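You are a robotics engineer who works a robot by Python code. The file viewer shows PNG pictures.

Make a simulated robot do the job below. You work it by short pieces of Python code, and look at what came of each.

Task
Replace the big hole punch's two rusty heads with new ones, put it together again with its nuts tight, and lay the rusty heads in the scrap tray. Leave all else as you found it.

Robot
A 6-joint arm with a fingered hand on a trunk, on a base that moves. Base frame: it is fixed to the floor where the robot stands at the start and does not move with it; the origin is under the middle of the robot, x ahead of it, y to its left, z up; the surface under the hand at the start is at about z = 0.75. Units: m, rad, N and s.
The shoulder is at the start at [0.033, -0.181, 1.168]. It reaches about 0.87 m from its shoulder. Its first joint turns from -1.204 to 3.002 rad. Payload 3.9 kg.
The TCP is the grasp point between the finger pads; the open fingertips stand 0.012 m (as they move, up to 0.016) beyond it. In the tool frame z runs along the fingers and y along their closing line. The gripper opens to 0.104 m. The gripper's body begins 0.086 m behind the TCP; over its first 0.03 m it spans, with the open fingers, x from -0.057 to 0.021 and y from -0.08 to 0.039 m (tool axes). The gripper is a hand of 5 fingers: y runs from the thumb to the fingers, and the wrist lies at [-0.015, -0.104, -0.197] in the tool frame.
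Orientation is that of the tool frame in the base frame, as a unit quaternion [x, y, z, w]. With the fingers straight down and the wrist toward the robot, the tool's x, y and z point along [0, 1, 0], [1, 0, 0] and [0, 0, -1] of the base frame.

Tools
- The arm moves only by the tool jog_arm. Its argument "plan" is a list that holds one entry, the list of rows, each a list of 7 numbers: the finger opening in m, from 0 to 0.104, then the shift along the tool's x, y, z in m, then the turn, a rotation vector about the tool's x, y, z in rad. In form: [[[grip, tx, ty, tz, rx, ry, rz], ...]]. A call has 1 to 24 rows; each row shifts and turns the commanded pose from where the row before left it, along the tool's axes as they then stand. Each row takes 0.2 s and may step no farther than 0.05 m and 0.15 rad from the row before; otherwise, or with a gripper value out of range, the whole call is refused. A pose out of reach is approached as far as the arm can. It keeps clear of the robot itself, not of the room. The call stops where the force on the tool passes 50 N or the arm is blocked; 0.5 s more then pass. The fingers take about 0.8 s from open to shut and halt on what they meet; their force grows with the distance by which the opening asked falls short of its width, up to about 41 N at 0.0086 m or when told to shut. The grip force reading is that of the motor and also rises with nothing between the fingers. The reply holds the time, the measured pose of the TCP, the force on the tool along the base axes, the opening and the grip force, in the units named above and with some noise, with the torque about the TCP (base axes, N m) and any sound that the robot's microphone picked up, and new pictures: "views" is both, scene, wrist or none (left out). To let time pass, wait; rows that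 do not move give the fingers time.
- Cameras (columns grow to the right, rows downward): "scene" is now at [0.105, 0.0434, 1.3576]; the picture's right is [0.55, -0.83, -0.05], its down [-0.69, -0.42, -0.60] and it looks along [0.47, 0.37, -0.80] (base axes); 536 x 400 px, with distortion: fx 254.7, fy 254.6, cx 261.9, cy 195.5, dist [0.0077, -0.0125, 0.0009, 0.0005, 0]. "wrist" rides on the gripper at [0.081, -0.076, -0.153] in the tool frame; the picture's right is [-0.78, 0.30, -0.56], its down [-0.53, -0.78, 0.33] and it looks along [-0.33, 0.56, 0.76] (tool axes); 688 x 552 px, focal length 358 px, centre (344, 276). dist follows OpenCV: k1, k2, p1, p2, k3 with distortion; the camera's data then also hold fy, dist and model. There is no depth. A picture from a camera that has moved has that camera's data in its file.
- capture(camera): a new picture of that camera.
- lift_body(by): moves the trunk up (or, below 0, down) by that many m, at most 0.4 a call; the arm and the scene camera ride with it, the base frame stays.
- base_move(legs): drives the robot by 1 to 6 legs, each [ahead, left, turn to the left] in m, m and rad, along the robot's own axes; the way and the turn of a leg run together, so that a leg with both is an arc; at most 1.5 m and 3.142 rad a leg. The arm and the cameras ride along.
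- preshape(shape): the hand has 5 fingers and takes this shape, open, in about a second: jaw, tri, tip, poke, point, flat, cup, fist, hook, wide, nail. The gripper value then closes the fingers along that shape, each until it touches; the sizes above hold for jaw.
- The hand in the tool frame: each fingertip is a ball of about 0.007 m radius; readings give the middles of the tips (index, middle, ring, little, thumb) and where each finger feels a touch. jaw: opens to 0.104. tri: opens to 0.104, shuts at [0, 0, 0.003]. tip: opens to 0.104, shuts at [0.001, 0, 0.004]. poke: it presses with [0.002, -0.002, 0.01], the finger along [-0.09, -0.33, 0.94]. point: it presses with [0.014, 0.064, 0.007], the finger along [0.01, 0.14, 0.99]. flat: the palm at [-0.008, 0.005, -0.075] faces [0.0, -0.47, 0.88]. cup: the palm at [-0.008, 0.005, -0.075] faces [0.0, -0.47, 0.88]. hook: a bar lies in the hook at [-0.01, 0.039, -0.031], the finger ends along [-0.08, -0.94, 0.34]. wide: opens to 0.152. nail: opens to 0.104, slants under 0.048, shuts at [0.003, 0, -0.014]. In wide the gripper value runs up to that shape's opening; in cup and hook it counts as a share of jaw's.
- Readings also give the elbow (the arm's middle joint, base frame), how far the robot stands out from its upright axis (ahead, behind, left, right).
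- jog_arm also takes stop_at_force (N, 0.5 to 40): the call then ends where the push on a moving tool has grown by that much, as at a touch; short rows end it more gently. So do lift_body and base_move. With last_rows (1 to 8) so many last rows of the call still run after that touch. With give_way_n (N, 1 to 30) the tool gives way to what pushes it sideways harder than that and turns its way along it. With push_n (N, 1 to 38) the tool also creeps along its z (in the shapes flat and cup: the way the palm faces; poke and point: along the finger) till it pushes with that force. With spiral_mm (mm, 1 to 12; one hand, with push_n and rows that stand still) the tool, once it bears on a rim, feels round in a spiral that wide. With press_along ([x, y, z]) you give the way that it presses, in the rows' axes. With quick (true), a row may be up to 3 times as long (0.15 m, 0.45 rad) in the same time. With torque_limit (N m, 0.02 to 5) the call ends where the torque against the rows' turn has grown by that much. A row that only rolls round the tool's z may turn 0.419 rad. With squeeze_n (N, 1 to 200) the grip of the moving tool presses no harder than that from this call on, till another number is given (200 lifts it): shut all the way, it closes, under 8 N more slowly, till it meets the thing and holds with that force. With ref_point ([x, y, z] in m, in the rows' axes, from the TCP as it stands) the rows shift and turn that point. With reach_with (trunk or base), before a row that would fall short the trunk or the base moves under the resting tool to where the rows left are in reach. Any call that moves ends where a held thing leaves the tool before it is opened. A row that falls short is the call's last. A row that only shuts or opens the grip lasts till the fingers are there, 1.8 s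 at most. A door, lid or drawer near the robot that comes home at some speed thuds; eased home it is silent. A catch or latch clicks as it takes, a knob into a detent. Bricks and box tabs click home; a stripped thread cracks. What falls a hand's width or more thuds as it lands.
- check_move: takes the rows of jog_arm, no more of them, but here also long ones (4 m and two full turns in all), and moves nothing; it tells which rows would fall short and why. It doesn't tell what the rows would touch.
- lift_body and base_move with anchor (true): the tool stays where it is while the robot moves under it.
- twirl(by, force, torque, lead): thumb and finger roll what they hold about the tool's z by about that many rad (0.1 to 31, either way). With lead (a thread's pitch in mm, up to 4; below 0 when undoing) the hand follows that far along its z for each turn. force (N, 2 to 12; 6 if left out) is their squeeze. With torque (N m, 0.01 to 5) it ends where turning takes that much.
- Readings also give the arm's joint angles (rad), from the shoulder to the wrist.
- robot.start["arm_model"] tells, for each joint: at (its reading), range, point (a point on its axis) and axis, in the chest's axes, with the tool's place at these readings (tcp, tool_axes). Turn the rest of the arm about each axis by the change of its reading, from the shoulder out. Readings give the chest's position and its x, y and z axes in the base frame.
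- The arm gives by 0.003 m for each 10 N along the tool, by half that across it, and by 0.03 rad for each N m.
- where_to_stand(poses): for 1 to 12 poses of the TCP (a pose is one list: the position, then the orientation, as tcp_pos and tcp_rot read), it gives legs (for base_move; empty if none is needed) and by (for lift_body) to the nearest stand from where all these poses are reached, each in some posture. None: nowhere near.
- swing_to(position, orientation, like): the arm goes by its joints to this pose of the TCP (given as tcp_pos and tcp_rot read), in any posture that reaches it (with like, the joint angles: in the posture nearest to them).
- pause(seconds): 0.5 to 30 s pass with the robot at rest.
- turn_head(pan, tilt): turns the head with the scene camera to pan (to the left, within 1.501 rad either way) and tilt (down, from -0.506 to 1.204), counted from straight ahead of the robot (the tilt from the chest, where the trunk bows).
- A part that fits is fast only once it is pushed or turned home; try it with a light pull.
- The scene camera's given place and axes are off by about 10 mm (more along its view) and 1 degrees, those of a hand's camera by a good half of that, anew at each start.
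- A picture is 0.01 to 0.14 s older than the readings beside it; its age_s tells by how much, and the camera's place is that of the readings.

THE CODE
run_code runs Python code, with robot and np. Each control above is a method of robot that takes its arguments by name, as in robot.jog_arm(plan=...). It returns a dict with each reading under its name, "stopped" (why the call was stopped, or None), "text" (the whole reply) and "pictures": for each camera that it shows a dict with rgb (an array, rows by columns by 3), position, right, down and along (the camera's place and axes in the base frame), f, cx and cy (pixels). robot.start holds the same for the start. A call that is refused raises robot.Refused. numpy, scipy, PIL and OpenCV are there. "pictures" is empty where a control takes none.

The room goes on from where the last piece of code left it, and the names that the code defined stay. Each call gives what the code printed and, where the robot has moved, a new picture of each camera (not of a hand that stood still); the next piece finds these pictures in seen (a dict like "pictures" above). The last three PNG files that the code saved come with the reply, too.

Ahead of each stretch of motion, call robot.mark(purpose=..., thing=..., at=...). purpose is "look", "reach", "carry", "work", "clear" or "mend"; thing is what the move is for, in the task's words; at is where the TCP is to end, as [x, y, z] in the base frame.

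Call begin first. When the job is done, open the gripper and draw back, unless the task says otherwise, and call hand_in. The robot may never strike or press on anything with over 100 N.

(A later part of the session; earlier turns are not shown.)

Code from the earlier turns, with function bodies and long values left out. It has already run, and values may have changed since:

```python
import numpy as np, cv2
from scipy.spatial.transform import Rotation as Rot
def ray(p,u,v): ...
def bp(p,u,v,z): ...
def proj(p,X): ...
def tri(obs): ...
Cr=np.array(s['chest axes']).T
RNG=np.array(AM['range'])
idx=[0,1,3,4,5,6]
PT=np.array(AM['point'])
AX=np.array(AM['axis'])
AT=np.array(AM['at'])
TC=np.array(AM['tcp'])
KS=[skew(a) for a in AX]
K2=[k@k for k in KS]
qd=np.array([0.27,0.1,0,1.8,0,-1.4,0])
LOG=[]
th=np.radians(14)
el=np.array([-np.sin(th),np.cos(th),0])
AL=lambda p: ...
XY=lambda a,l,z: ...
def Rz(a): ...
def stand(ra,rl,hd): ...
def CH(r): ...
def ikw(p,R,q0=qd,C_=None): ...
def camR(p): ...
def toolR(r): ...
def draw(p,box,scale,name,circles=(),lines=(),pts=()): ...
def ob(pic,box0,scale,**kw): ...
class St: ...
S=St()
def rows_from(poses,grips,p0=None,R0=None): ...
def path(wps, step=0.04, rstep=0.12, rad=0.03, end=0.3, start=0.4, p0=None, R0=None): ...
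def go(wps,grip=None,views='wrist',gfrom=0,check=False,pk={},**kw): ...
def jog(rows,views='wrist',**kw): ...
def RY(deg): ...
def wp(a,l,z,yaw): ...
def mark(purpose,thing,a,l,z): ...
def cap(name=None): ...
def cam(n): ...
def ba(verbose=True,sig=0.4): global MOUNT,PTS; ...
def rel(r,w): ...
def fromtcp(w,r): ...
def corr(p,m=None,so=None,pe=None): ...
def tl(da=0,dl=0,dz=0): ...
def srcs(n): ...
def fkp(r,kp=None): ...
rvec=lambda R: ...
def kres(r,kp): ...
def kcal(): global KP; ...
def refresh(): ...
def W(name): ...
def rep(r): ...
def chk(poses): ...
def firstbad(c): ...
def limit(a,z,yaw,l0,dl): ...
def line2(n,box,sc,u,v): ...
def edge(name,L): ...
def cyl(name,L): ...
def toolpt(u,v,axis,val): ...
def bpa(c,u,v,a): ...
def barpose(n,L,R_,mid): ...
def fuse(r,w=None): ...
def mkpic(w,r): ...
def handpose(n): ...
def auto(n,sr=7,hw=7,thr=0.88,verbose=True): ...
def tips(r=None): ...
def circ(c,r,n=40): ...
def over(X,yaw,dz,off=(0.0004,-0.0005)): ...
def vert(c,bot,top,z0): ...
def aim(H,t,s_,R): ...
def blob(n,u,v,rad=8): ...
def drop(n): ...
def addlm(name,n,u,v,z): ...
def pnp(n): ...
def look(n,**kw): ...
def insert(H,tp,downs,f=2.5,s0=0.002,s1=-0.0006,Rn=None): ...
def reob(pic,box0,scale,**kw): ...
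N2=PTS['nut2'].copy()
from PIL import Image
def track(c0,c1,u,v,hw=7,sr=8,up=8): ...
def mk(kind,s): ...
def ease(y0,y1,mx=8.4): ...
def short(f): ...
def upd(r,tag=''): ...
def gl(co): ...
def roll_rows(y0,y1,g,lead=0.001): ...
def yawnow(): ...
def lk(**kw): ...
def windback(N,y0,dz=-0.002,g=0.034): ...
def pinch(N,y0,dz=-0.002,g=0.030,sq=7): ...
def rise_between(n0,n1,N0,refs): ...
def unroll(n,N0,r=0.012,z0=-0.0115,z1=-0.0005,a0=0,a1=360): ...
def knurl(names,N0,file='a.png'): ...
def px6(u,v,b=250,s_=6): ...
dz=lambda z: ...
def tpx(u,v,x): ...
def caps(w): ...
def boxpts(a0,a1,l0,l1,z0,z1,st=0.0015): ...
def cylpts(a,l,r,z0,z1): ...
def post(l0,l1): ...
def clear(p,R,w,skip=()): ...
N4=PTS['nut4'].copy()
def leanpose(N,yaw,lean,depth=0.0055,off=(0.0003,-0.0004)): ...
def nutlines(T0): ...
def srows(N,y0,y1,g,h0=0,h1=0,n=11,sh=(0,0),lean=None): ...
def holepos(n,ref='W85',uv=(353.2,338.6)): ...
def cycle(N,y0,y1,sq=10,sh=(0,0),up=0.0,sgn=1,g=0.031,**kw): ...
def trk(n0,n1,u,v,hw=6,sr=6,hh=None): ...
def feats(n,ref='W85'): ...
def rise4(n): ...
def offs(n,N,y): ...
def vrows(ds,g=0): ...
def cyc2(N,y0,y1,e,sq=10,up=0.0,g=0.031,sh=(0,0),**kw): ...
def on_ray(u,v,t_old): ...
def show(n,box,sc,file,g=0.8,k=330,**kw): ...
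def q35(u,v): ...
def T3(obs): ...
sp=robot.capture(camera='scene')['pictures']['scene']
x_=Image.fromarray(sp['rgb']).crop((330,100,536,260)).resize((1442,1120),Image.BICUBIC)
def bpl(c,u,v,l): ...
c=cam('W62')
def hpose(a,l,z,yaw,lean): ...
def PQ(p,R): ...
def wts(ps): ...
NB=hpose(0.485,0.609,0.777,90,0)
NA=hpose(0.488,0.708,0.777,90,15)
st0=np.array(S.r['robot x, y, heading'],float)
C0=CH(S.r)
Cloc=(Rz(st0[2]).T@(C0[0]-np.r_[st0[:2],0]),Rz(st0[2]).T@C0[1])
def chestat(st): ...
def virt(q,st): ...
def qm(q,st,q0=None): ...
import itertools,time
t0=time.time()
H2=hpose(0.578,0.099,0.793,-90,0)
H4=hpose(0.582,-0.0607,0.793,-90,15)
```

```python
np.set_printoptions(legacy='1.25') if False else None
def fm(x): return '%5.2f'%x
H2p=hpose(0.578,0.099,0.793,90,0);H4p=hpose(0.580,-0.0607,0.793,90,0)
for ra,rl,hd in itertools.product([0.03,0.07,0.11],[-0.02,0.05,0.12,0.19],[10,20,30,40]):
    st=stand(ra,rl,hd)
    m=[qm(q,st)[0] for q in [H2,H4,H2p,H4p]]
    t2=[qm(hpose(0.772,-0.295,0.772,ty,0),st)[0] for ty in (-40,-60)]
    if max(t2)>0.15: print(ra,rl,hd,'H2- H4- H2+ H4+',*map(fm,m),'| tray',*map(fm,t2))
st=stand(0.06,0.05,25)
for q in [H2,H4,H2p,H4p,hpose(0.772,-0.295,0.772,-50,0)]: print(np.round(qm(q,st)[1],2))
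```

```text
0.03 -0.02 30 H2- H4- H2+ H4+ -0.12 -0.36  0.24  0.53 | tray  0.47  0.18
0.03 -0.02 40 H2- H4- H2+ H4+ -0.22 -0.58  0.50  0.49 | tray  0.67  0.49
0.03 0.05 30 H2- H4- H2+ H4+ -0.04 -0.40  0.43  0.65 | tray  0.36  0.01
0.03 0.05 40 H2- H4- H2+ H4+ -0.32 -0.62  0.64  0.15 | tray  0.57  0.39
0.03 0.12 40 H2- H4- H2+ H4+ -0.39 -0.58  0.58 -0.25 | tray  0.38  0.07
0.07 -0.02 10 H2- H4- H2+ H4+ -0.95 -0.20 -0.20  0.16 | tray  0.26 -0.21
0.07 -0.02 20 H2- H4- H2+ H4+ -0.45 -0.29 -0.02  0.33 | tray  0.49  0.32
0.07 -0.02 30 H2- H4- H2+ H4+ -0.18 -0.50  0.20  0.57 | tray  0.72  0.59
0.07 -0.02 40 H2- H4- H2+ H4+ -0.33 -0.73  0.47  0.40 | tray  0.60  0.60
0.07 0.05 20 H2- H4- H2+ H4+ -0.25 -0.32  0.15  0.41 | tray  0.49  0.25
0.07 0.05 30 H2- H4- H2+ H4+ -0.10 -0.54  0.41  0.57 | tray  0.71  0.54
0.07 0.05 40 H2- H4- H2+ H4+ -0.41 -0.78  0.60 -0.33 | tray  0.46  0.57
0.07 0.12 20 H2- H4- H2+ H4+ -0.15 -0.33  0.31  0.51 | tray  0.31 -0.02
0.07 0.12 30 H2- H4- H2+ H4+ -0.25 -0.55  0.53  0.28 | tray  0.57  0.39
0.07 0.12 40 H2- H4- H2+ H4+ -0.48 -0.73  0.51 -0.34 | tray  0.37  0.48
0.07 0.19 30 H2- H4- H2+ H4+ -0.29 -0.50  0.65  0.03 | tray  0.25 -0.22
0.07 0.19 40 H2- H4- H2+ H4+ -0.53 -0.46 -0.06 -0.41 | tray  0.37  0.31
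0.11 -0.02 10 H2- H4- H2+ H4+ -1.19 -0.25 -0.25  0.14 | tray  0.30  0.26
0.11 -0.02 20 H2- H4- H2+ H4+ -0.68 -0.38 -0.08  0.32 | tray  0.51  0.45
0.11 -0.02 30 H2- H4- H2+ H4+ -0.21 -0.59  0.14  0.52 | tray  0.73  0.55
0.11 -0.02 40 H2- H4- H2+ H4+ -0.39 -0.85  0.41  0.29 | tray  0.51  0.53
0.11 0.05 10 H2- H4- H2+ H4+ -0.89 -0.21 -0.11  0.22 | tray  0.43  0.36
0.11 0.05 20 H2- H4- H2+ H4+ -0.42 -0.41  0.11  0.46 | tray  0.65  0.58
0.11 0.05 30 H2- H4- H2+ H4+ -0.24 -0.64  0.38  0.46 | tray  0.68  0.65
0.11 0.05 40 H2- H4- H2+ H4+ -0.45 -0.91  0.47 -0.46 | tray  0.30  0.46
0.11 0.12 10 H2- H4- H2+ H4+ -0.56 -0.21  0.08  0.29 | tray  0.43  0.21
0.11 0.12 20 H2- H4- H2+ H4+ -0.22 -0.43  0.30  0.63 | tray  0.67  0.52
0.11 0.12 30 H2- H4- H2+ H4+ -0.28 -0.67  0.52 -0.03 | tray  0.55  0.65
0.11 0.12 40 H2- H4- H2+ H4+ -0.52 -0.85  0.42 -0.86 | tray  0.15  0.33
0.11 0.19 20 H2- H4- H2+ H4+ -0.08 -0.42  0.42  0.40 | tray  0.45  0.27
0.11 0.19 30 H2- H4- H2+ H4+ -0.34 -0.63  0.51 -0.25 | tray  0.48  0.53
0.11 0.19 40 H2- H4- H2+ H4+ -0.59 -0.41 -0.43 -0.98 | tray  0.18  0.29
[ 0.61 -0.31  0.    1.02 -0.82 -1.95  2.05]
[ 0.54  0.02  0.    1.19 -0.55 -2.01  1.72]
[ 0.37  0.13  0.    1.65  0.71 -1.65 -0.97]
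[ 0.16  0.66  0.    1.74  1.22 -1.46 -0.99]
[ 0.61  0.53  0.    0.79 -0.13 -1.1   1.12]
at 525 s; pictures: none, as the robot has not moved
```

```python
for a_,l_,y_ in [(0.49,0.345,0),(0.553,0.40,0),(0.553,0.465,30),(0.553,0.54,60),(0.61,0.63,60)]:
    print(np.round(qm(hpose(a_,l_,0.79,y_,0),st0)[1],2))
print('H4 at S1',qm(H4,st0),qm(hpose(0.582,-0.0607,0.86,-90,15),st0))
def NBp(ln,z=0.777): return hpose(0.485,0.6095,z,88.3,ln)
def NAp(ln,z=0.777): return hpose(0.488,0.7083,z,88.3,ln)
for ra,rl,hd in itertools.product([-0.08,-0.03,0.02],[0.42,0.5,0.58],[20,28,36]):
    st=stand(ra,rl,hd)
    m=[qm(q,st)[0] for q in [NAp(-15),NAp(0),NBp(15),hpose(0.578,0.099,0.793,-90,-15),H2,H4]]
    print(ra,rl,hd,'NA-15 NA0 NB15 | H2-15 H2 H4',*map(fm,m))
```

```text
[ 0.09 -0.04  0.    1.9  -0.16 -1.31  0.19]
[ 0.3  -0.14  0.    1.62 -0.27 -1.24  0.21]
[ 0.36 -0.17  0.    1.58  0.03 -1.29 -0.31]
[ 0.52 -0.21  0.    1.39  0.26 -1.4  -0.76]
[ 0.84 -0.29  0.    0.79  0.21 -1.11 -0.72]
H4 at S1 (np.float64(-0.4162450935394543), array([ 0.821 ,  0.5105,  0.    ,  0.5349, -0.2915, -1.4303,  1.2737])) (np.float64(-0.743594620127001), array([ 1.22  ,  0.5422,  0.    ,  0.0349, -0.5152, -1.2858,  1.3449]))
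-0.08 0.42 20 NA-15 NA0 NB15 | H2-15 H2 H4 -0.52 -0.30 -0.14  0.51  0.34 -0.51
-0.08 0.42 28 NA-15 NA0 NB15 | H2-15 H2 H4 -0.39 -0.06 -0.01  0.45  0.36 -0.48
-0.08 0.42 36 NA-15 NA0 NB15 | H2-15 H2 H4 -0.24  0.07  0.15  0.41  0.29 -0.47
-0.08 0.5 20 NA-15 NA0 NB15 | H2-15 H2 H4 -0.32 -0.08  0.00  0.63  0.20 -0.65
-0.08 0.5 28 NA-15 NA0 NB15 | H2-15 H2 H4  0.12  0.05  0.16  0.57  0.46 -0.65
-0.08 0.5 36 NA-15 NA0 NB15 | H2-15 H2 H4  0.26  0.20  0.35  0.49  0.44 -0.64
-0.08 0.58 20 NA-15 NA0 NB15 | H2-15 H2 H4  0.10  0.04  0.19  0.46 -0.26 -0.82
-0.08 0.58 28 NA-15 NA0 NB15 | H2-15 H2 H4  0.24  0.19  0.38  0.62  0.13 -0.83
-0.08 0.58 36 NA-15 NA0 NB15 | H2-15 H2 H4  0.41  0.37  0.61  0.37  0.40 -0.83
-0.03 0.42 20 NA-15 NA0 NB15 | H2-15 H2 H4 -0.32 -0.25 -0.23  0.41  0.29 -0.36
-0.03 0.42 28 NA-15 NA0 NB15 | H2-15 H2 H4 -0.04 -0.13 -0.09  0.35  0.21 -0.11
-0.03 0.42 36 NA-15 NA0 NB15 | H2-15 H2 H4  0.09 -0.00  0.06  0.36  0.19  0.30
-0.03 0.5 20 NA-15 NA0 NB15 | H2-15 H2 H4 -0.07 -0.16 -0.08  0.51  0.39 -0.49
-0.03 0.5 28 NA-15 NA0 NB15 | H2-15 H2 H4  0.06 -0.02  0.09  0.49  0.33 -0.47
-0.03 0.5 36 NA-15 NA0 NB15 | H2-15 H2 H4  0.22  0.13  0.28  0.26  0.38 -0.45
-0.03 0.58 20 NA-15 NA0 NB15 | H2-15 H2 H4  0.05 -0.02  0.14  0.65  0.50 -0.68
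-0.03 0.58 28 NA-15 NA0 NB15 | H2-15 H2 H4  0.21  0.14  0.34  0.48  0.50 -0.67
-0.03 0.58 36 NA-15 NA0 NB15 | H2-15 H2 H4  0.39  0.33  0.54 -0.27  0.32 -0.64
0.02 0.42 20 NA-15 NA0 NB15 | H2-15 H2 H4 -0.24 -0.56 -0.49  0.33  0.17  0.38
0.02 0.42 28 NA-15 NA0 NB15 | H2-15 H2 H4 -0.12 -0.23 -0.21  0.28  0.11  0.31
0.02 0.42 36 NA-15 NA0 NB15 | H2-15 H2 H4  0.01 -0.09 -0.05  0.37  0.16  0.36
0.02 0.5 20 NA-15 NA0 NB15 | H2-15 H2 H4 -0.14 -0.25 -0.17  0.43  0.27 -0.23
0.02 0.5 28 NA-15 NA0 NB15 | H2-15 H2 H4 -0.01 -0.11 -0.01  0.47  0.26  0.21
0.02 0.5 36 NA-15 NA0 NB15 | H2-15 H2 H4  0.15  0.04  0.18 -0.48  0.04  0.37
0.02 0.58 20 NA-15 NA0 NB15 | H2-15 H2 H4 -0.01 -0.10  0.07  0.59  0.41 -0.52
0.02 0.58 28 NA-15 NA0 NB15 | H2-15 H2 H4  0.16  0.06  0.28  0.21  0.43 -0.50
0.02 0.58 36 NA-15 NA0 NB15 | H2-15 H2 H4  0.35  0.25  0.39 -0.72 -0.36 -0.48
at 525 s; pictures: none, as the robot has not moved
```

```python
def joints(q,C_):
    R=np.eye(3);t=np.zeros(3);P_=[];A_=[]
    for i in range(7):
        P_.append(C_[0]+C_[1]@(R@PT[i]+t));A_.append(C_[1]@R@AX[i])
        d=q[i]-AT[i];Ri=np.eye(3)+np.sin(d)*KS[i]+(1-np.cos(d))*K2[i]
        t=R@(PT[i]-Ri@PT[i])+t;R=R@Ri
    return np.array(P_),np.array(A_),C_[0]+C_[1]@(R@TC+t)
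for t_,r_ in LOG[-75:-20:3]:
    if 'joint angles' not in r_: continue
    P_,A_,tc=joints(r_['joint angles'],CH(r_));st=r_['robot x, y, heading']
    L_=(Rz(st[2]).T@(P_-np.r_[st[:2],0]).T).T
    print(r_['clock'],r_['stands out'],'right of joints',np.round(-L_[:,1],3),'ahead',np.round(L_[3:,0],3))
P_,A_,tc=joints(S.r['joint angles'],CH(S.r))
print(np.round([AL(x) for x in P_],3),np.round([AL(x) for x in A_],2))
print(np.round((S.R.T@(P_-S.p).T).T,3))
draw(sp,(200,170,420,400),6,'a.png',circles=[(x,0.045) for x in P_[3:]],pts=list(P_[3:]))
```

```text
97.7 [0.511, 0.308, 0.296, 0.722] right of joints [0.112 0.182 0.264 0.455 0.502 0.61  0.628] ahead [0.098 0.187 0.37  0.398]
106.0 [0.702, 0.308, 0.296, 0.297] right of joints [0.107 0.177 0.152 0.095 0.074 0.095 0.07 ] ahead [0.271 0.368 0.582 0.604]
113.0 [0.554, 0.308, 0.296, 0.623] right of joints [0.113 0.182 0.253 0.417 0.461 0.567 0.549] ahead [0.142 0.233 0.42  0.448]
119.6 [0.608, 0.308, 0.296, 0.297] right of joints [0.109 0.179 0.162 0.12  0.114 0.169 0.149] ahead [0.175 0.276 0.478 0.504]
124.2 [0.615, 0.308, 0.296, 0.297] right of joints [0.109 0.179 0.163 0.126 0.119 0.171 0.151] ahead [0.178 0.28  0.485 0.511]
131.5 [0.505, 0.308, 0.296, 0.71] right of joints [0.113 0.182 0.251 0.41  0.458 0.573 0.601] ahead [0.129 0.216 0.396 0.414]
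138.9 [0.597, 0.308, 0.296, 0.297] right of joints [0.109 0.179 0.167 0.14  0.136 0.196 0.184] ahead [0.152 0.254 0.454 0.485]
145.6 [0.512, 0.308, 0.296, 0.579] right of joints [0.113 0.183 0.265 0.455 0.478 0.534 0.525] ahead [0.064 0.162 0.37  0.401]
251.3 [0.53, 0.308, 0.296, 0.648] right of joints [0.113 0.183 0.255 0.422 0.473 0.589 0.56 ] ahead [0.151 0.238 0.419 0.437]
324.4 [0.499, 0.308, 0.296, 0.536] right of joints [0.112 0.181 0.218 0.303 0.321 0.384 0.417] ahead [0.161 0.26  0.452 0.451]
336.6 [0.543, 0.308, 0.296, 0.537] right of joints [0.112 0.182 0.215 0.292 0.313 0.388 0.418] ahead [0.199 0.297 0.489 0.476]
344.3 [0.525, 0.308, 0.296, 0.63] right of joints [0.111 0.181 0.257 0.433 0.475 0.571 0.548] ahead [0.113 0.205 0.398 0.422]
352.8 [0.542, 0.308, 0.296, 0.543] right of joints [0.111 0.181 0.214 0.291 0.313 0.387 0.418] ahead [0.198 0.296 0.488 0.475]
362.9 [0.517, 0.308, 0.296, 0.56] right of joints [0.112 0.181 0.254 0.422 0.436 0.481 0.489] ahead [0.054 0.153 0.362 0.394]
369.1 [0.522, 0.308, 0.296, 0.626] right of joints [0.112 0.182 0.258 0.437 0.477 0.569 0.547] ahead [0.109 0.202 0.396 0.42 ]
374.5 [0.526, 0.308, 0.296, 0.63] right of joints [0.113 0.182 0.258 0.433 0.476 0.573 0.551] ahead [0.117 0.209 0.4   0.425]
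381.9 [0.588, 0.308, 0.296, 0.304] right of joints [0.11  0.18  0.185 0.197 0.198 0.256 0.241] ahead [0.15  0.252 0.45  0.479]
388.6 [0.495, 0.308, 0.296, 0.69] right of joints [0.112 0.182 0.241 0.379 0.422 0.528 0.564] ahead [0.155 0.243 0.427 0.43 ]
399.8 [0.467, 0.308, 0.296, 0.682] right of joints [0.112 0.182 0.27  0.476 0.525 0.633 0.635] ahead [0.047 0.131 0.313 0.349]
[[0.033 0.379 1.229]
 [0.048 0.311 1.229]
 [0.066 0.309 1.132]
 [0.139 0.311 0.91 ]
 [0.238 0.332 0.916]
 [0.442 0.316 0.982]
 [0.476 0.33  0.941]] [[ 0.21 -0.98  0.  ]
 [-0.96 -0.21 -0.18]
 [ 0.    0.    0.  ]
 [ 0.2  -0.98  0.05]
 [ 0.91  0.21  0.36]
 [ 0.26 -0.96 -0.12]
 [ 0.61  0.26 -0.74]]
[[ 0.225 -0.327 -0.554]
 [ 0.172 -0.368 -0.535]
 [ 0.192 -0.358 -0.438]
 [ 0.221 -0.309 -0.212]
 [ 0.162 -0.227 -0.196]
 [-0.013 -0.103 -0.2  ]
 [-0.013 -0.07  -0.156]]
at 525 s; pictures: a.png
```

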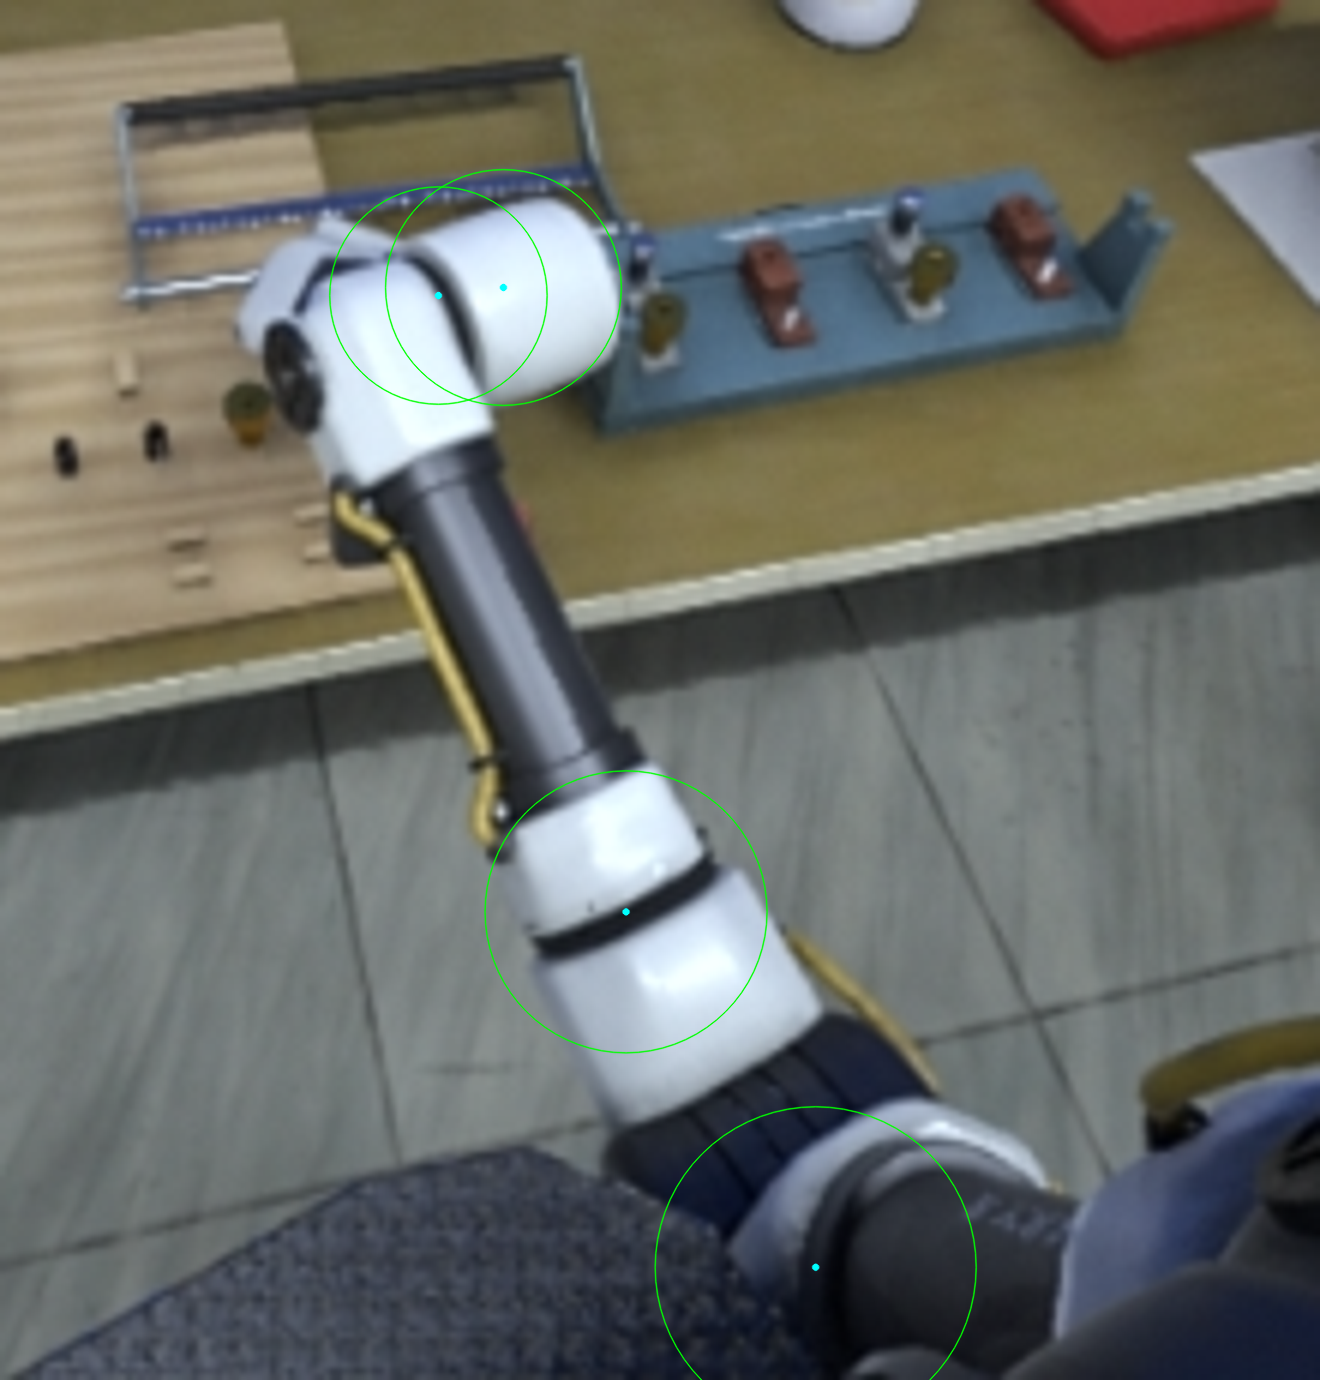

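```python
SEEDS=[qd,np.array([0.6,0.5,0,1.0,-0.2,-1.4,1.2]),np.array([0.2,0.9,0,1.4,1.2,-1.1,-0.7]),np.array([0.5,0.0,0,1.4,0.4,-1.4,-0.9])]
def qm2(q,st):
    best=(-9,None)
    for s0 in SEEDS:
        j,e=ikw(q[0],q[1],s0,C_=chestat(st))
        if e>1e-3: m=-0.2-5*e
        elif j[3]<0 or j[5]>0: m=-2
        else:
            mm=np.minimum(j[idx]-RNG[idx,0],RNG[idx,1]-j[idx]);mm[2]=min(mm[2],j[3]-0.35)
            lo=-0.04-0.33*(j[0]-0.09)
            mm[1]=min(j[1]-max(lo,-0.3),1.5-j[1]);m=mm.min()
        if m>best[0]: best=(m,j)
        if e<1e-3 and m>-1: break
    return best
PS=dict(H4=H4,H4up=hpose(0.582,-0.0607,0.84,-90,15),n4a=leanpose(N4,-48,20),n4b=leanpose(N4,35,20),n2a=over(N2,-100,0),n2b=over(N2,55,0),
 pin4p=hpose(0.6147,0.6055,0.80,75,0),pin4u=hpose(0.6147,0.6055,0.85,75,0),spr2p=hpose(0.555,0.502,0.775,60,0),lev=hpose(0.7048,0.3017,0.757,0,0),levup=hpose(0.70,0.28,0.86,0,0),
 capRp=hpose(0.4645,0.2847,0.76,0,0),capR=hpose(0.535,-0.093,0.875,0,0),pin4=hpose(0.583,-0.0607,0.87,-20,0))
print(' '*16,*['%5s'%k for k in PS])
for ra,rl,hd in [(-0.01,0.48,12),(0.02,0.44,12),(0.02,0.47,16),(0.02,0.44,16),(0.02,0.47,20),(0.03,0.47,20),(0.01,0.44,20),(0.02,0.47,24),(0.04,0.48,16),(0.04,0.46,12),(0.05,0.48,12)]:
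    st=stand(ra,rl,hd);print('%5.2f %5.2f %3d '%(ra,rl,hd),*[fm(qm2(q,st)[0]) for q in PS.values()])
```

```text
H4  H4up   n4a   n4b   n2a   n2b pin4p pin4u spr2p   lev levup capRp  capR  pin4
-0.01  0.48  12  -0.41 -0.34  0.68  0.43  0.20  0.65  0.09  0.07  0.05  0.39  0.45  0.16  0.25  0.54
 0.02  0.44  12   0.02  0.29  0.57  0.29  0.10  0.60 -0.01 -0.03 -0.10  0.28  0.34 -0.04 -0.37  0.43
 0.02  0.47  16  -0.06  0.28  0.62 -0.09  0.08  0.38  0.06  0.05  0.03  0.39  0.48  0.15 -0.37 -0.24
 0.02  0.44  16   0.21  0.34  0.55 -2.00  0.05  0.42  0.03  0.02 -0.04  0.34  0.42  0.03 -0.74 -0.25
 0.02  0.47  20   0.16  0.38  0.56 -0.33  0.04  0.15  0.11  0.11  0.10  0.45  0.56  0.23 -0.42 -0.65
 0.03  0.47  20   0.31  0.33  0.52 -0.35  0.02  0.05  0.09  0.09  0.08  0.44  0.56  0.22 -0.45 -0.78
 0.01  0.44  20   0.22  0.33  0.57 -0.31  0.02  0.25  0.10  0.10  0.05  0.41  0.50  0.12 -0.45 -0.53
 0.02  0.47  24   0.31  0.33  0.36 -0.37  0.02 -0.31  0.17  0.18  0.17  0.51  0.65  0.32 -0.52 -0.90
 0.04  0.48  16   0.24  0.37  0.63 -0.22  0.05  0.25  0.02  0.02  0.01  0.39  0.49  0.17 -0.39 -0.47
 0.04  0.46  12   0.21  0.36  0.58  0.11  0.07  0.49 -0.05 -0.07 -0.10  0.29  0.36  0.00 -0.56  0.25
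 0.05  0.48  12   0.22  0.38  0.61 -0.02  0.07  0.41 -0.06 -0.07 -0.08  0.31  0.40  0.07 -0.34  0.08
at 525 s; pictures: none, as the robot has not moved
```

```python
t0=time.time();res=[]
for ra,rl,hd in itertools.product([-0.04,-0.02,0.0,0.02],[0.42,0.46,0.5,0.54],[32,38,44,50]):
    st=stand(ra,rl,hd)
    m4=min(qm2(q,st)[0] for q in [H4,PS['H4up']])
    if m4<0.05: continue
    mb=min(qm2(q,st)[0] for q in [NBp(15),NBp(15,0.83)])
    if mb<0.05: continue
    o=[]
    for ln in (0,-8):
        o.append(min(qm2(q,st)[0] for q in [NAp(ln),NAp(ln,0.83)]));o.append(min(qm2(q,st)[0] for q in [hpose(0.578,0.099,0.793,-90,ln),hpose(0.578,0.099,0.85,-90,ln)]))
    print(ra,rl,hd,'H4',fm(m4),'NB',fm(mb),'NA0,H2_0,NA-8,H2-8',*map(fm,o))
print(time.time()-t0)
```

```text
-0.04 0.42 38 H4  0.19 NB  0.08 NA0,H2_0,NA-8,H2-8  0.12  0.12  0.19  0.28
-0.04 0.42 44 H4  0.21 NB  0.20 NA0,H2_0,NA-8,H2-8  0.21 -0.39  0.28 -0.53
-0.02 0.46 38 H4  0.22 NB  0.11 NA0,H2_0,NA-8,H2-8  0.10 -0.26  0.18 -0.42
0.0 0.5 38 H4  0.18 NB  0.15 NA0,H2_0,NA-8,H2-8  0.11 -0.55  0.18 -0.65
8.688249349594116
at 525 s; pictures: none, as the robot has not moved
```

```python
def sheetdist(X):
    a,l,z=AL(X);p0=np.array([0.450,0.752]);p1=np.array([0.610,1.035]);d=p1-p0
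    t=np.clip(((np.array([a,z])-p0)@d)/(d@d),0,1);e=np.linalg.norm(np.array([a,z])-p0-t*d)
    return np.hypot(e,max(l+0.230,0))
def armclear(j,st):
    P_,A_,tc=joints(j,chestat(st));o=[]
    for t in np.linspace(0,1,9): o.append(sheetdist(P_[3]*(1-t)+P_[5]*t)-(0.06 if t in(0,1) or t<0.3 else 0.048))
    return min(o)
t0=time.time()
H4b=hpose(0.583,-0.0607,0.793,-90,13)
for ra,rl,hd in itertools.product([0.03,0.05,0.07,0.09],[0.04,0.08,0.12,0.16],[10,14,18,22]):
    st=stand(ra,rl,hd)
    m4=min(qm2(q,st)[0] for q in [H4b,hpose(0.583,-0.0607,0.84,-90,13)])
    if m4<0.0: continue
    o=[]
    for ty in (-15,-30):
        rs=[qm2(hpose(0.775,-0.262,z_,ty,13),st) for z_ in (0.772,0.81)]
        o+= [min(x[0] for x in rs),min(armclear(x[1],st) for x in rs)*100]
    print(ra,rl,hd,'H4',fm(m4),'H2+',fm(qm2(H2p,st)[0]),'tray',*map(fm,o))
print(time.time()-t0)
st=stand(0.07,0.10,30)
for ty,ln,l_ in [(-15,15,-0.262),(-30,15,-0.262),(-45,15,-0.262),(-45,0,-0.262),(-60,0,-0.262),(-60,0,-0.30),(-75,0,-0.30),(-45,15,-0.30)]:
    m,j=qm2(hpose(0.778,l_,0.772,ty,ln),st);print(ty,ln,l_,fm(m),fm(armclear(j,st)*100),np.round(j,2))
```

```text
0.03 0.04 10 H4  0.03 H2+  0.04 tray -0.32 -0.53 -0.38  1.17
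0.03 0.08 10 H4  0.03 H2+  0.11 tray -0.36  0.14 -0.41  1.63
0.03 0.12 10 H4  0.03 H2+  0.19 tray -0.38  0.01 -0.45  1.66
0.03 0.16 10 H4  0.04 H2+  0.28 tray -0.49  0.02 -0.54  2.00
0.05 0.16 10 H4  0.00 H2+  0.25 tray -0.41  0.42 -0.42  2.60
13.347525596618652
-15 15 -0.262  0.66 -0.87 [ 0.35  0.71  0.    1.01  0.12 -0.98  0.55]
-30 15 -0.262  0.51  1.66 [ 0.48  0.64  0.    0.86 -0.06 -1.08  0.76]
-45 15 -0.262  0.26  4.35 [ 0.66  0.59  0.    0.61 -0.21 -1.14  0.97]
-45 0 -0.262  0.61 -0.68 [ 0.39  0.7   0.    0.96  0.08 -1.09  1.11]
-60 0 -0.262  0.46  1.84 [ 0.52  0.64  0.    0.81 -0.06 -1.19  1.31]
-60 0 -0.3  0.37 -0.89 [ 0.54  0.69  0.    0.72 -0.02 -1.11  1.27]
-75 0 -0.3  0.03  2.05 [ 0.78  0.63  0.    0.38 -0.2  -1.12  1.48]
-45 15 -0.3  0.14  1.80 [ 0.7   0.64  0.    0.49 -0.19 -1.04  0.93]
at 525 s; pictures: none, as the robot has not moved
```

```python
def qm3(q,st):
    j,e=ikw(q[0],q[1],SEEDS[1],C_=chestat(st))
    if e>1e-3: return -0.2-5*e,j
    mm=np.minimum(j[idx]-RNG[idx,0],RNG[idx,1]-j[idx]);mm[2]=min(mm[2],j[3]-0.35);mm[1]=min(j[1]+0.1,1.5-j[1])
    return mm.min(),j
t0=time.time()
for ra,rl,hd in itertools.product([0.09,0.12],[0.08,0.14,0.20],[28,36,44]):
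    st=stand(ra,rl,hd);o=[]
    for (a_,l_) in [(0.80,-0.295),(0.772,-0.268)]:
        best=(-9,)
        for ty in (-35,-45,-55,-65):
            rs=[qm3(hpose(a_,l_,z_,ty,15),st) for z_ in (0.772,0.81)]
            m=min(x[0] for x in rs);cl=min(armclear(x[1],st) for x in rs)
            sc_=min(m/0.25,cl/0.035)
            if sc_>best[0]: best=(round(sc_,2),ty,round(m,2),round(cl*100,1))
        o.append([float(x) for x in best])
    print(ra,rl,hd,o,'H2+',*[fm(qm2(hpose(0.578,0.099,z_,90,15),st)[0]) for z_ in (0.793,0.86)])
print(time.time()-t0)
```

```text
0.09 0.08 28 [[0.34, -45.0, 0.12, 1.2], [0.91, -55.0, 0.33, 3.2]] H2+  0.26  0.33
0.09 0.08 36 [[0.4, -55.0, 0.15, 1.4], [0.8, -65.0, 0.36, 2.8]] H2+  0.41  0.26
0.09 0.08 44 [[0.39, -65.0, 0.1, 1.7], [0.16, -65.0, 0.42, 0.6]] H2+  0.35 -0.31
0.09 0.14 28 [[0.3, -35.0, 0.1, 1.1], [0.85, -45.0, 0.4, 3.0]] H2+  0.45  0.30
0.09 0.14 36 [[0.5, -45.0, 0.16, 1.8], [0.88, -55.0, 0.43, 3.1]] H2+  0.38 -0.25
0.09 0.14 44 [[0.43, -55.0, 0.11, 1.9], [0.72, -65.0, 0.43, 2.5]] H2+ -0.22 -0.68
0.09 0.2 28 [[-1.06, -35.0, -0.27, 3.9], [0.79, -35.0, 0.35, 2.8]] H2+  0.44  0.28
0.09 0.2 36 [[-0.97, -35.0, -0.24, 2.0], [0.87, -45.0, 0.4, 3.0]] H2+ -2.00 -0.73
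0.09 0.2 44 [[0.19, -35.0, 0.19, 0.7], [0.98, -55.0, 0.34, 3.4]] H2+ -0.44 -0.68
0.12 0.08 28 [[0.37, -55.0, 0.31, 1.3], [0.86, -65.0, 0.41, 3.0]] H2+  0.19  0.26
0.12 0.08 36 [[0.27, -65.0, 0.33, 0.9], [0.28, -65.0, 0.35, 1.0]] H2+  0.33  0.17
0.12 0.08 44 [[-0.47, -65.0, 0.48, -1.6], [-0.48, -65.0, 0.4, -1.7]] H2+  0.27 -0.25
0.12 0.14 28 [[0.41, -45.0, 0.34, 1.4], [1.29, -65.0, 0.34, 4.5]] H2+  0.36  0.21
0.12 0.14 36 [[0.36, -55.0, 0.36, 1.2], [0.69, -65.0, 0.46, 2.4]] H2+  0.29 -0.36
0.12 0.14 44 [[0.38, -65.0, 0.34, 1.3], [0.17, -65.0, 0.3, 0.6]] H2+ -0.25 -0.66
0.12 0.2 28 [[0.42, -35.0, 0.23, 1.5], [1.37, -55.0, 0.35, 4.8]] H2+  0.35 -0.30
0.12 0.2 36 [[0.57, -45.0, 0.27, 2.0], [1.35, -65.0, 0.35, 4.7]] H2+ -0.23 -0.74
0.12 0.2 44 [[0.73, -55.0, 0.24, 2.6], [0.96, -65.0, 0.25, 3.4]] H2+ -0.43 -0.79
5.071318864822388
at 525 s; pictures: none, as the robot has not moved
```

```python
TN=np.array([0.731,-0.227]);TU=np.array([0.163,-0.987]);TV=np.array([0.987,0.163])
def traypos(u,v): return TN+u*TU+v*TV
def footprint(g,ty,sg):
    x=np.array([-np.sin(np.radians(ty)),np.cos(np.radians(ty))]);y=np.array([np.cos(np.radians(ty)),np.sin(np.radians(ty))])
    return np.array([g+sg*s1*x+s2*y for s1,s2 in [(0.046,0.011),(0.046,-0.011),(-0.019,-0.011),(-0.019,0.011)]]),np.array([g+0.026*y,g-0.026*y])
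def trayfit(g,ty,sg):
    F,f2=footprint(g,ty,sg);P_=np.vstack([F,f2])-TN;u=P_@TU;v=P_@TV
    return min(u.min()-0.005,v.min()-0.005,0.105-v.max())
t0=time.time()
for stt in [(0.12,0.14,28),(0.12,0.17,26),(0.10,0.14,28),(0.12,0.10,26)]:
    st=stand(*stt);print(stt,'H2+',[(ln,[fm(qm2(hpose(0.578,0.099,z_,90,ln),st)[0]) for z_ in (0.793,0.86)]) for ln in (0,-15)])
    for nm,sg,opts in [('h4',-1,[(0.034,0.058,-80,0),(0.034,0.058,-70,0),(0.034,0.058,-60,0),(0.034,0.058,-60,8),(0.034,0.058,-50,15),(0.034,0.058,-80,-10)]),('h2',1,[(0.073,0.031,-80,-15),(0.073,0.031,-80,0),(0.073,0.031,-90,-15),(0.075,0.033,-70,0),(0.073,0.031,-95,-10)])]:
        for u,v,ty,ln in opts:
            g=traypos(u,v);rs=[qm3(hpose(g[0],g[1],z_,ty,ln),st) for z_ in (0.772,0.81)]
            print('   ',nm,np.round(g,3),ty,ln,'fit',fm(trayfit(g,ty,sg)*1000),'m',fm(min(x[0] for x in rs)),'cl',fm(min(armclear(x[1],st) for x in rs)*100))
print(time.time()-t0)
```

```text
(0.12, 0.14, 28) H2+ [(0, [' 0.50', ' 0.36']), (-15, [' 0.37', ' 0.34'])]
    h4 [ 0.794 -0.251] -80 0 fit  3.02 m  0.39 cl  4.87
    h4 [ 0.794 -0.251] -70 0 fit  3.46 m  0.54 cl  3.41
    h4 [ 0.794 -0.251] -60 0 fit  4.68 m  0.65 cl  1.86
    h4 [ 0.794 -0.251] -60 8 fit  4.68 m  0.46 cl  4.17
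    h4 [ 0.794 -0.251] -50 15 fit  6.64 m  0.43 cl  4.88
    h4 [ 0.794 -0.251] -80 -10 fit  3.02 m  0.58 cl  2.81
    h2 [ 0.773 -0.294] -80 -15 fit  6.90 m  0.63 cl -1.88
    h2 [ 0.773 -0.294] -80 0 fit  6.90 m  0.49 cl  0.77
    h2 [ 0.773 -0.294] -90 -15 fit  5.48 m  0.58 cl -0.71
    h2 [ 0.776 -0.296] -70 0 fit  7.31 m  0.59 cl -0.95
    h2 [ 0.773 -0.294] -95 -10 fit  4.88 m  0.49 cl  0.98
(0.12, 0.17, 26) H2+ [(0, [' 0.51', ' 0.37']), (-15, [' 0.37', ' 0.35'])]
    h4 [ 0.794 -0.251] -80 0 fit  3.02 m  0.24 cl  6.22
    h4 [ 0.794 -0.251] -70 0 fit  3.46 m  0.42 cl  4.60
    h4 [ 0.794 -0.251] -60 0 fit  4.68 m  0.54 cl  2.90
    h4 [ 0.794 -0.251] -60 8 fit  4.68 m  0.33 cl  5.46
    h4 [ 0.794 -0.251] -50 15 fit  6.64 m  0.30 cl  6.21
    h4 [ 0.794 -0.251] -80 -10 fit  3.02 m  0.55 cl  3.80
    h2 [ 0.773 -0.294] -80 -15 fit  6.90 m  0.64 cl -1.13
    h2 [ 0.773 -0.294] -80 0 fit  6.90 m  0.33 cl  1.87
    h2 [ 0.773 -0.294] -90 -15 fit  5.48 m  0.60 cl  0.44
    h2 [ 0.776 -0.296] -70 0 fit  7.31 m  0.46 cl  0.23
    h2 [ 0.773 -0.294] -95 -10 fit  4.88 m  0.41 cl  2.07
(0.1, 0.14, 28) H2+ [(0, [' 0.54', ' 0.43']), (-15, [' 0.35', ' 0.30'])]
    h4 [ 0.794 -0.251] -80 0 fit  3.02 m  0.12 cl  5.97
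    h4 [ 0.794 -0.251] -70 0 fit  3.46 m  0.34 cl  4.37
    h4 [ 0.794 -0.251] -60 0 fit  4.68 m  0.48 cl  2.67
    h4 [ 0.794 -0.251] -60 8 fit  4.68 m  0.24 cl  5.24
    h4 [ 0.794 -0.251] -50 15 fit  6.64 m  0.19 cl  5.95
    h4 [ 0.794 -0.251] -80 -10 fit  3.02 m  0.49 cl  3.59
    h2 [ 0.773 -0.294] -80 -15 fit  6.90 m  0.66 cl -1.28
    h2 [ 0.773 -0.294] -80 0 fit  6.90 m  0.26 cl  1.60
    h2 [ 0.773 -0.294] -90 -15 fit  5.48 m  0.56 cl  0.16
    h2 [ 0.776 -0.296] -70 0 fit  7.31 m  0.41 cl -0.05
    h2 [ 0.773 -0.294] -95 -10 fit  4.88 m  0.34 cl  1.81
(0.12, 0.1, 26) H2+ [(0, [' 0.34', ' 0.28']), (-15, [' 0.25', ' 0.17'])]
    h4 [ 0.794 -0.251] -80 0 fit  3.02 m  0.41 cl  4.27
    h4 [ 0.794 -0.251] -70 0 fit  3.46 m  0.53 cl  2.92
    h4 [ 0.794 -0.251] -60 0 fit  4.68 m  0.60 cl  1.60
    h4 [ 0.794 -0.251] -60 8 fit  4.68 m  0.48 cl  3.62
    h4 [ 0.794 -0.251] -50 15 fit  6.64 m  0.44 cl  4.33
    h4 [ 0.794 -0.251] -80 -10 fit  3.02 m  0.53 cl  2.48
    h2 [ 0.773 -0.294] -80 -15 fit  6.90 m  0.60 cl -2.36
    h2 [ 0.773 -0.294] -80 0 fit  6.90 m  0.47 cl  0.09
    h2 [ 0.773 -0.294] -90 -15 fit  5.48 m  0.51 cl -0.97
    h2 [ 0.776 -0.296] -70 0 fit  7.31 m  0.55 cl -1.25
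    h2 [ 0.773 -0.294] -95 -10 fit  4.88 m  0.44 cl  0.50
0.4498414993286133
at 525 s; pictures: none, as the robot has not moved
```

```python
def armsph(j,st):
    P_,A_,tc=joints(j,chestat(st));e=P_[5]-0.04*A_[5];o=[(P_[5],0.06),(e,0.048),(P_[3],0.06)]
    for t in np.linspace(0,1,4): o.append((P_[3]*(1-t)+P_[4]*t,0.05))
    for t in np.linspace(0.1,1,10): o.append((P_[4]*(1-t)+e*t,0.037))
    return o
def armclear(j,st): return min(sheetdist(X)-r_ for X,r_ in armsph(j,st))
draw(sp,(200,170,420,400),5,'a.png',circles=armsph(S.r['joint angles'],st0))
for stt in [(0.12,0.15,28),(0.12,0.18,28),(0.12,0.16,32)]:
    st=stand(*stt);print(stt,'H2+',[(ln,[fm(qm2(hpose(0.578,0.099,z_,90,ln),st)[0]) for z_ in (0.793,0.86)]) for ln in (0,8)])
    for nm,sg,opts in [('h4',-1,[(0.034,0.06,-80,0),(0.034,0.06,-70,5),(0.034,0.06,-65,15),(0.034,0.06,-55,15)]),('h2',1,[(0.073,0.031,-80,0),(0.073,0.031,-80,8),(0.078,0.033,-65,8),(0.080,0.033,-60,15),(0.073,0.031,-90,0)])]:
        for u,v,ty,ln in opts:
            g=traypos(u,v);rs=[qm3(hpose(g[0],g[1],z_,ty,ln),st) for z_ in (0.772,0.81)]
            print('   ',nm,np.round(g,3),ty,ln,'fit',fm(trayfit(g,ty,sg)*1000),'m',fm(min(x[0] for x in rs)),'cl',fm(min(armclear(x[1],st) for x in rs)*100))
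```

```text
(0.12, 0.15, 28) H2+ [(0, [' 0.50', ' 0.35']), (8, [' 0.41', ' 0.27'])]
    h4 [ 0.796 -0.251] -80 0 fit  3.02 m  0.35 cl  6.61
    h4 [ 0.796 -0.251] -70 5 fit  3.46 m  0.35 cl  6.50
    h4 [ 0.796 -0.251] -65 15 fit  3.98 m -0.04 cl  8.90
    h4 [ 0.796 -0.251] -55 15 fit  5.57 m  0.29 cl  7.26
    h2 [ 0.773 -0.294] -80 0 fit  6.90 m  0.46 cl  3.18
    h2 [ 0.773 -0.294] -80 8 fit  6.90 m  0.11 cl  5.04
    h2 [ 0.776 -0.299] -65 8 fit  6.76 m  0.40 cl  3.11
    h2 [ 0.777 -0.301] -60 15 fit  6.36 m  0.25 cl  4.19
    h2 [ 0.773 -0.294] -90 0 fit  5.48 m  0.27 cl  4.35
(0.12, 0.18, 28) H2+ [(0, [' 0.49', ' 0.35']), (8, [' 0.41', ' 0.26'])]
    h4 [ 0.796 -0.251] -80 0 fit  3.02 m  0.24 cl  7.95
    h4 [ 0.796 -0.251] -70 5 fit  3.46 m  0.25 cl  7.84
    h4 [ 0.796 -0.251] -65 15 fit  3.98 m -0.24 cl 10.47
    h4 [ 0.796 -0.251] -55 15 fit  5.57 m  0.19 cl  8.59
    h2 [ 0.773 -0.294] -80 0 fit  6.90 m  0.34 cl  4.26
    h2 [ 0.773 -0.294] -80 8 fit  6.90 m -0.23 cl  6.86
    h2 [ 0.776 -0.299] -65 8 fit  6.76 m  0.28 cl  4.25
    h2 [ 0.777 -0.301] -60 15 fit  6.36 m  0.06 cl  5.84
    h2 [ 0.773 -0.294] -90 0 fit  5.48 m  0.08 cl  5.98
(0.12, 0.16, 32) H2+ [(0, [' 0.45', ' 0.31']), (8, [' 0.37', ' 0.22'])]
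    h4 [ 0.796 -0.251] -80 0 fit  3.02 m  0.43 cl  5.62
    h4 [ 0.796 -0.251] -70 5 fit  3.46 m  0.43 cl  5.51
    h4 [ 0.796 -0.251] -65 15 fit  3.98 m  0.13 cl  8.11
    h4 [ 0.796 -0.251] -55 15 fit  5.57 m  0.38 cl  6.28
    h2 [ 0.773 -0.294] -80 0 fit  6.90 m  0.52 cl  2.21
    h2 [ 0.773 -0.294] -80 8 fit  6.90 m  0.21 cl  4.29
    h2 [ 0.776 -0.299] -65 8 fit  6.76 m  0.47 cl  2.17
    h2 [ 0.777 -0.301] -60 15 fit  6.36 m  0.33 cl  3.46
    h2 [ 0.773 -0.294] -90 0 fit  5.48 m  0.35 cl  3.59
at 525 s; pictures: a.png
```

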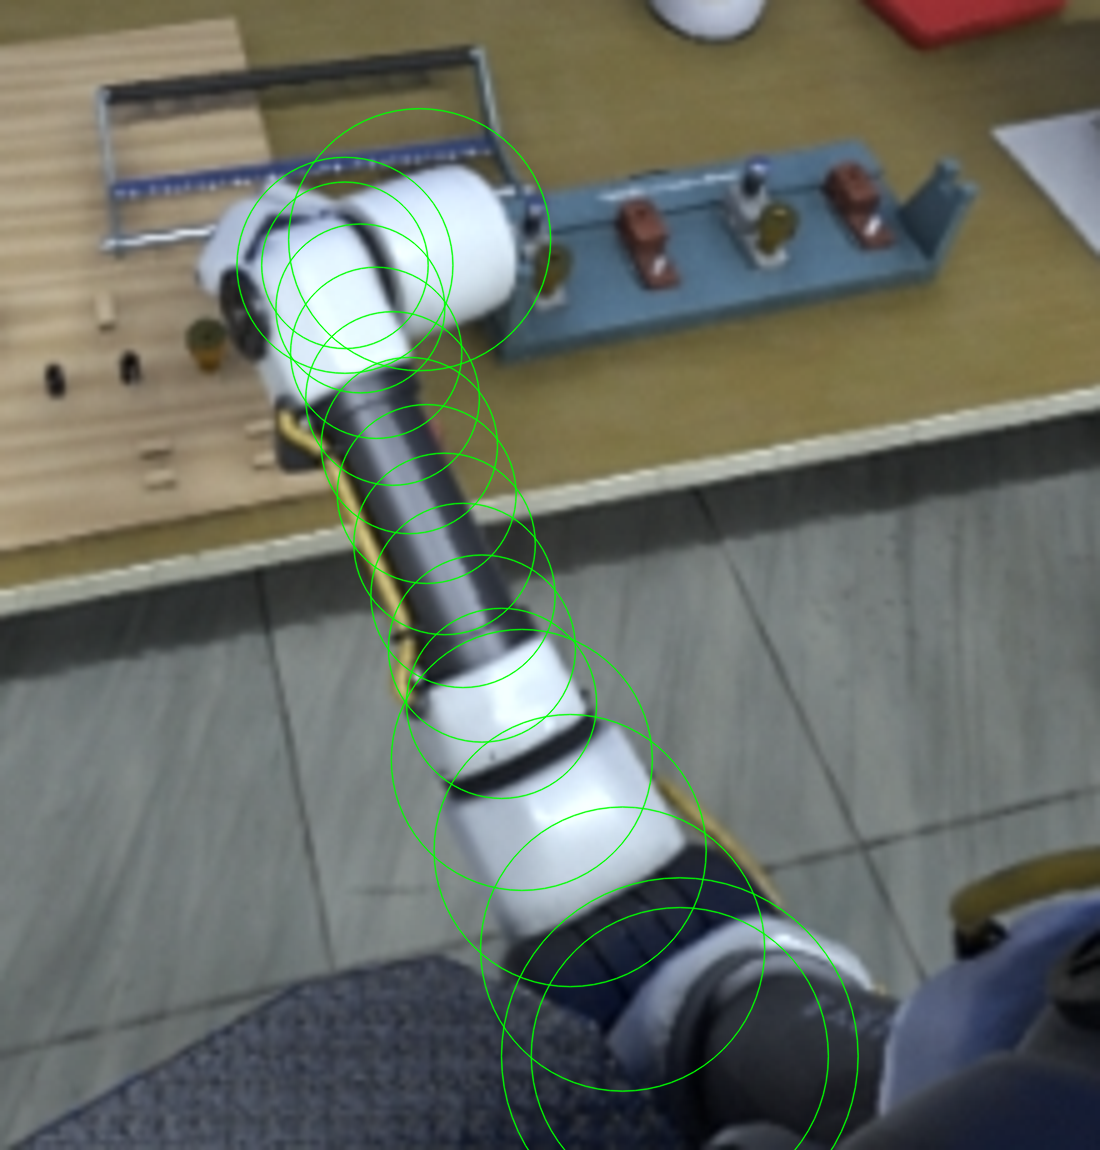

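```python
for stt in [(0.02,0.38,14),(0.02,0.36,12),(0.0,0.36,12),(0.02,0.40,16),(0.0,0.32,12)]:
    st=stand(*stt);print(stt,[fm(qm2(hpose(0.582,-0.0607,z_,-90,15),st)[0]) for z_ in (0.793,0.84,0.90)])
print(short(corr));print(short(pnp)[:1500])
def headgeo():
    pass
show('W88',(160,0,310,100),9,'a.png')
show('W83',(255,240,345,385),8,'b.png',g=0.6,k=420)
show('W80',(10,0,170,100),8,'c.png')
```

```text
(0.02, 0.38, 14) [' 0.36', ' 0.22', ' 0.08']
(0.02, 0.36, 12) [' 0.35', ' 0.21', ' 0.08']
(0.0, 0.36, 12) [' 0.12', ' 0.30', ' 0.15']
(0.02, 0.4, 16) [' 0.38', ' 0.24', ' 0.09']
(0.0, 0.32, 12) [' 0.24', ' 0.23', ' 0.09']
m to L1 MOUNT to L2 m m= camR + NULL p CALL R= np array + NULL|self p 'position' BINARY_SUBSCR CALL R, m None 3 BINARY_SLICE @ + pos, R= cv2 Rodrigues + NULL|self m 3 None BINARY_SLICE copy + NULL|self CALL CALL 0 BINARY_SUBSCR @ R= pe to L3 cv2 Rodrigues + NULL|self pe 3 None BINARY_SLICE copy + NULL|self CALL CALL 0 BINARY_SUBSCR Q= np array + NULL|self p 'r' BINARY_SUBSCR 'tcp_pos' BINARY_SUBSCR CALL c0, Q= pos, c0 - @ c0 + pe None 3 BINARY_SLICE + pos, Q= R @ R= so to L4 np any + NULL|self so CALL TO_BOOL to L4 Rz + NULL so 3 BINARY_SUBSCR CALL Q= XY + NULL 0.55 0.2 0 CALL c0, Q= pos, c0 - @ c0 + so None 3 BINARY_SLICE + pos, Q= R @ R= dict + NULL p CALL q, q= update + NULL|self pos, R None None BUILD_SLICE 0 BUILD_TUPLE BINARY_SUBSCR R None None BUILD_SLICE 1 BUILD_TUPLE BINARY_SUBSCR R None None BUILD_SLICE 2 BUILD_TUPLE BINARY_SUBSCR ('position', 'right', 'down', 'along') CALL_KW q RETURN_VALUE
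n U X k so OBS GET_ITER o SWAP BUILD_LIST SWAP GET_ITER to L4 o, o= 1 BINARY_SUBSCR n bool(==) to L2 to L1 o 0 BINARY_SUBSCR PTS CONTAINS_OP to L3 to L1 o LIST_APPEND to L1 END_FOR ob_= o= len + NULL ob_ CALL 3 bool(<) to L5 PERR pop + NULL|self n None CALL len + NULL ob_ CALL RETURN_VALUE np array + NULL|self ob_ GET_ITER o SWAP BUILD_LIST SWAP GET_ITER to L7 o= PTS o 0 BINARY_SUBSCR BINARY_SUBSCR LIST_APPEND to L6 END_FOR SWAP o= CALL X= np array + NULL|self ob_ GET_ITER o SWAP BUILD_LIST SWAP GET_ITER to L9 o, o= 2 None BINARY_SLICE LIST_APPEND to L8 END_FOR SWAP o= CALL U= SOFF get + NULL|self STAND n BINARY_SUBSCR CALL so= PSIG get + NULL|self n 1 CALL k= U X k n so BUILD_TUPLE <code object <lambda> at 0x7f95e718f0a0, file "code66", line 7> MAKE_FUNCTION closure fn= least_squares + NULL fn np zeros + NULL|self 6 CALL 'soft_l1' 0.001 ('loss', 'x_scale') CALL_KW x PERR n STORE_SUBSCR= len + NULL ob_ CALL RETURN_VALUE SWAP SWAP o= RERAISE SWAP SWAP o= RERAISE SWAP SWAP o= RERAISE
at 525 s; pictures: a.png, b.png, c.png
```

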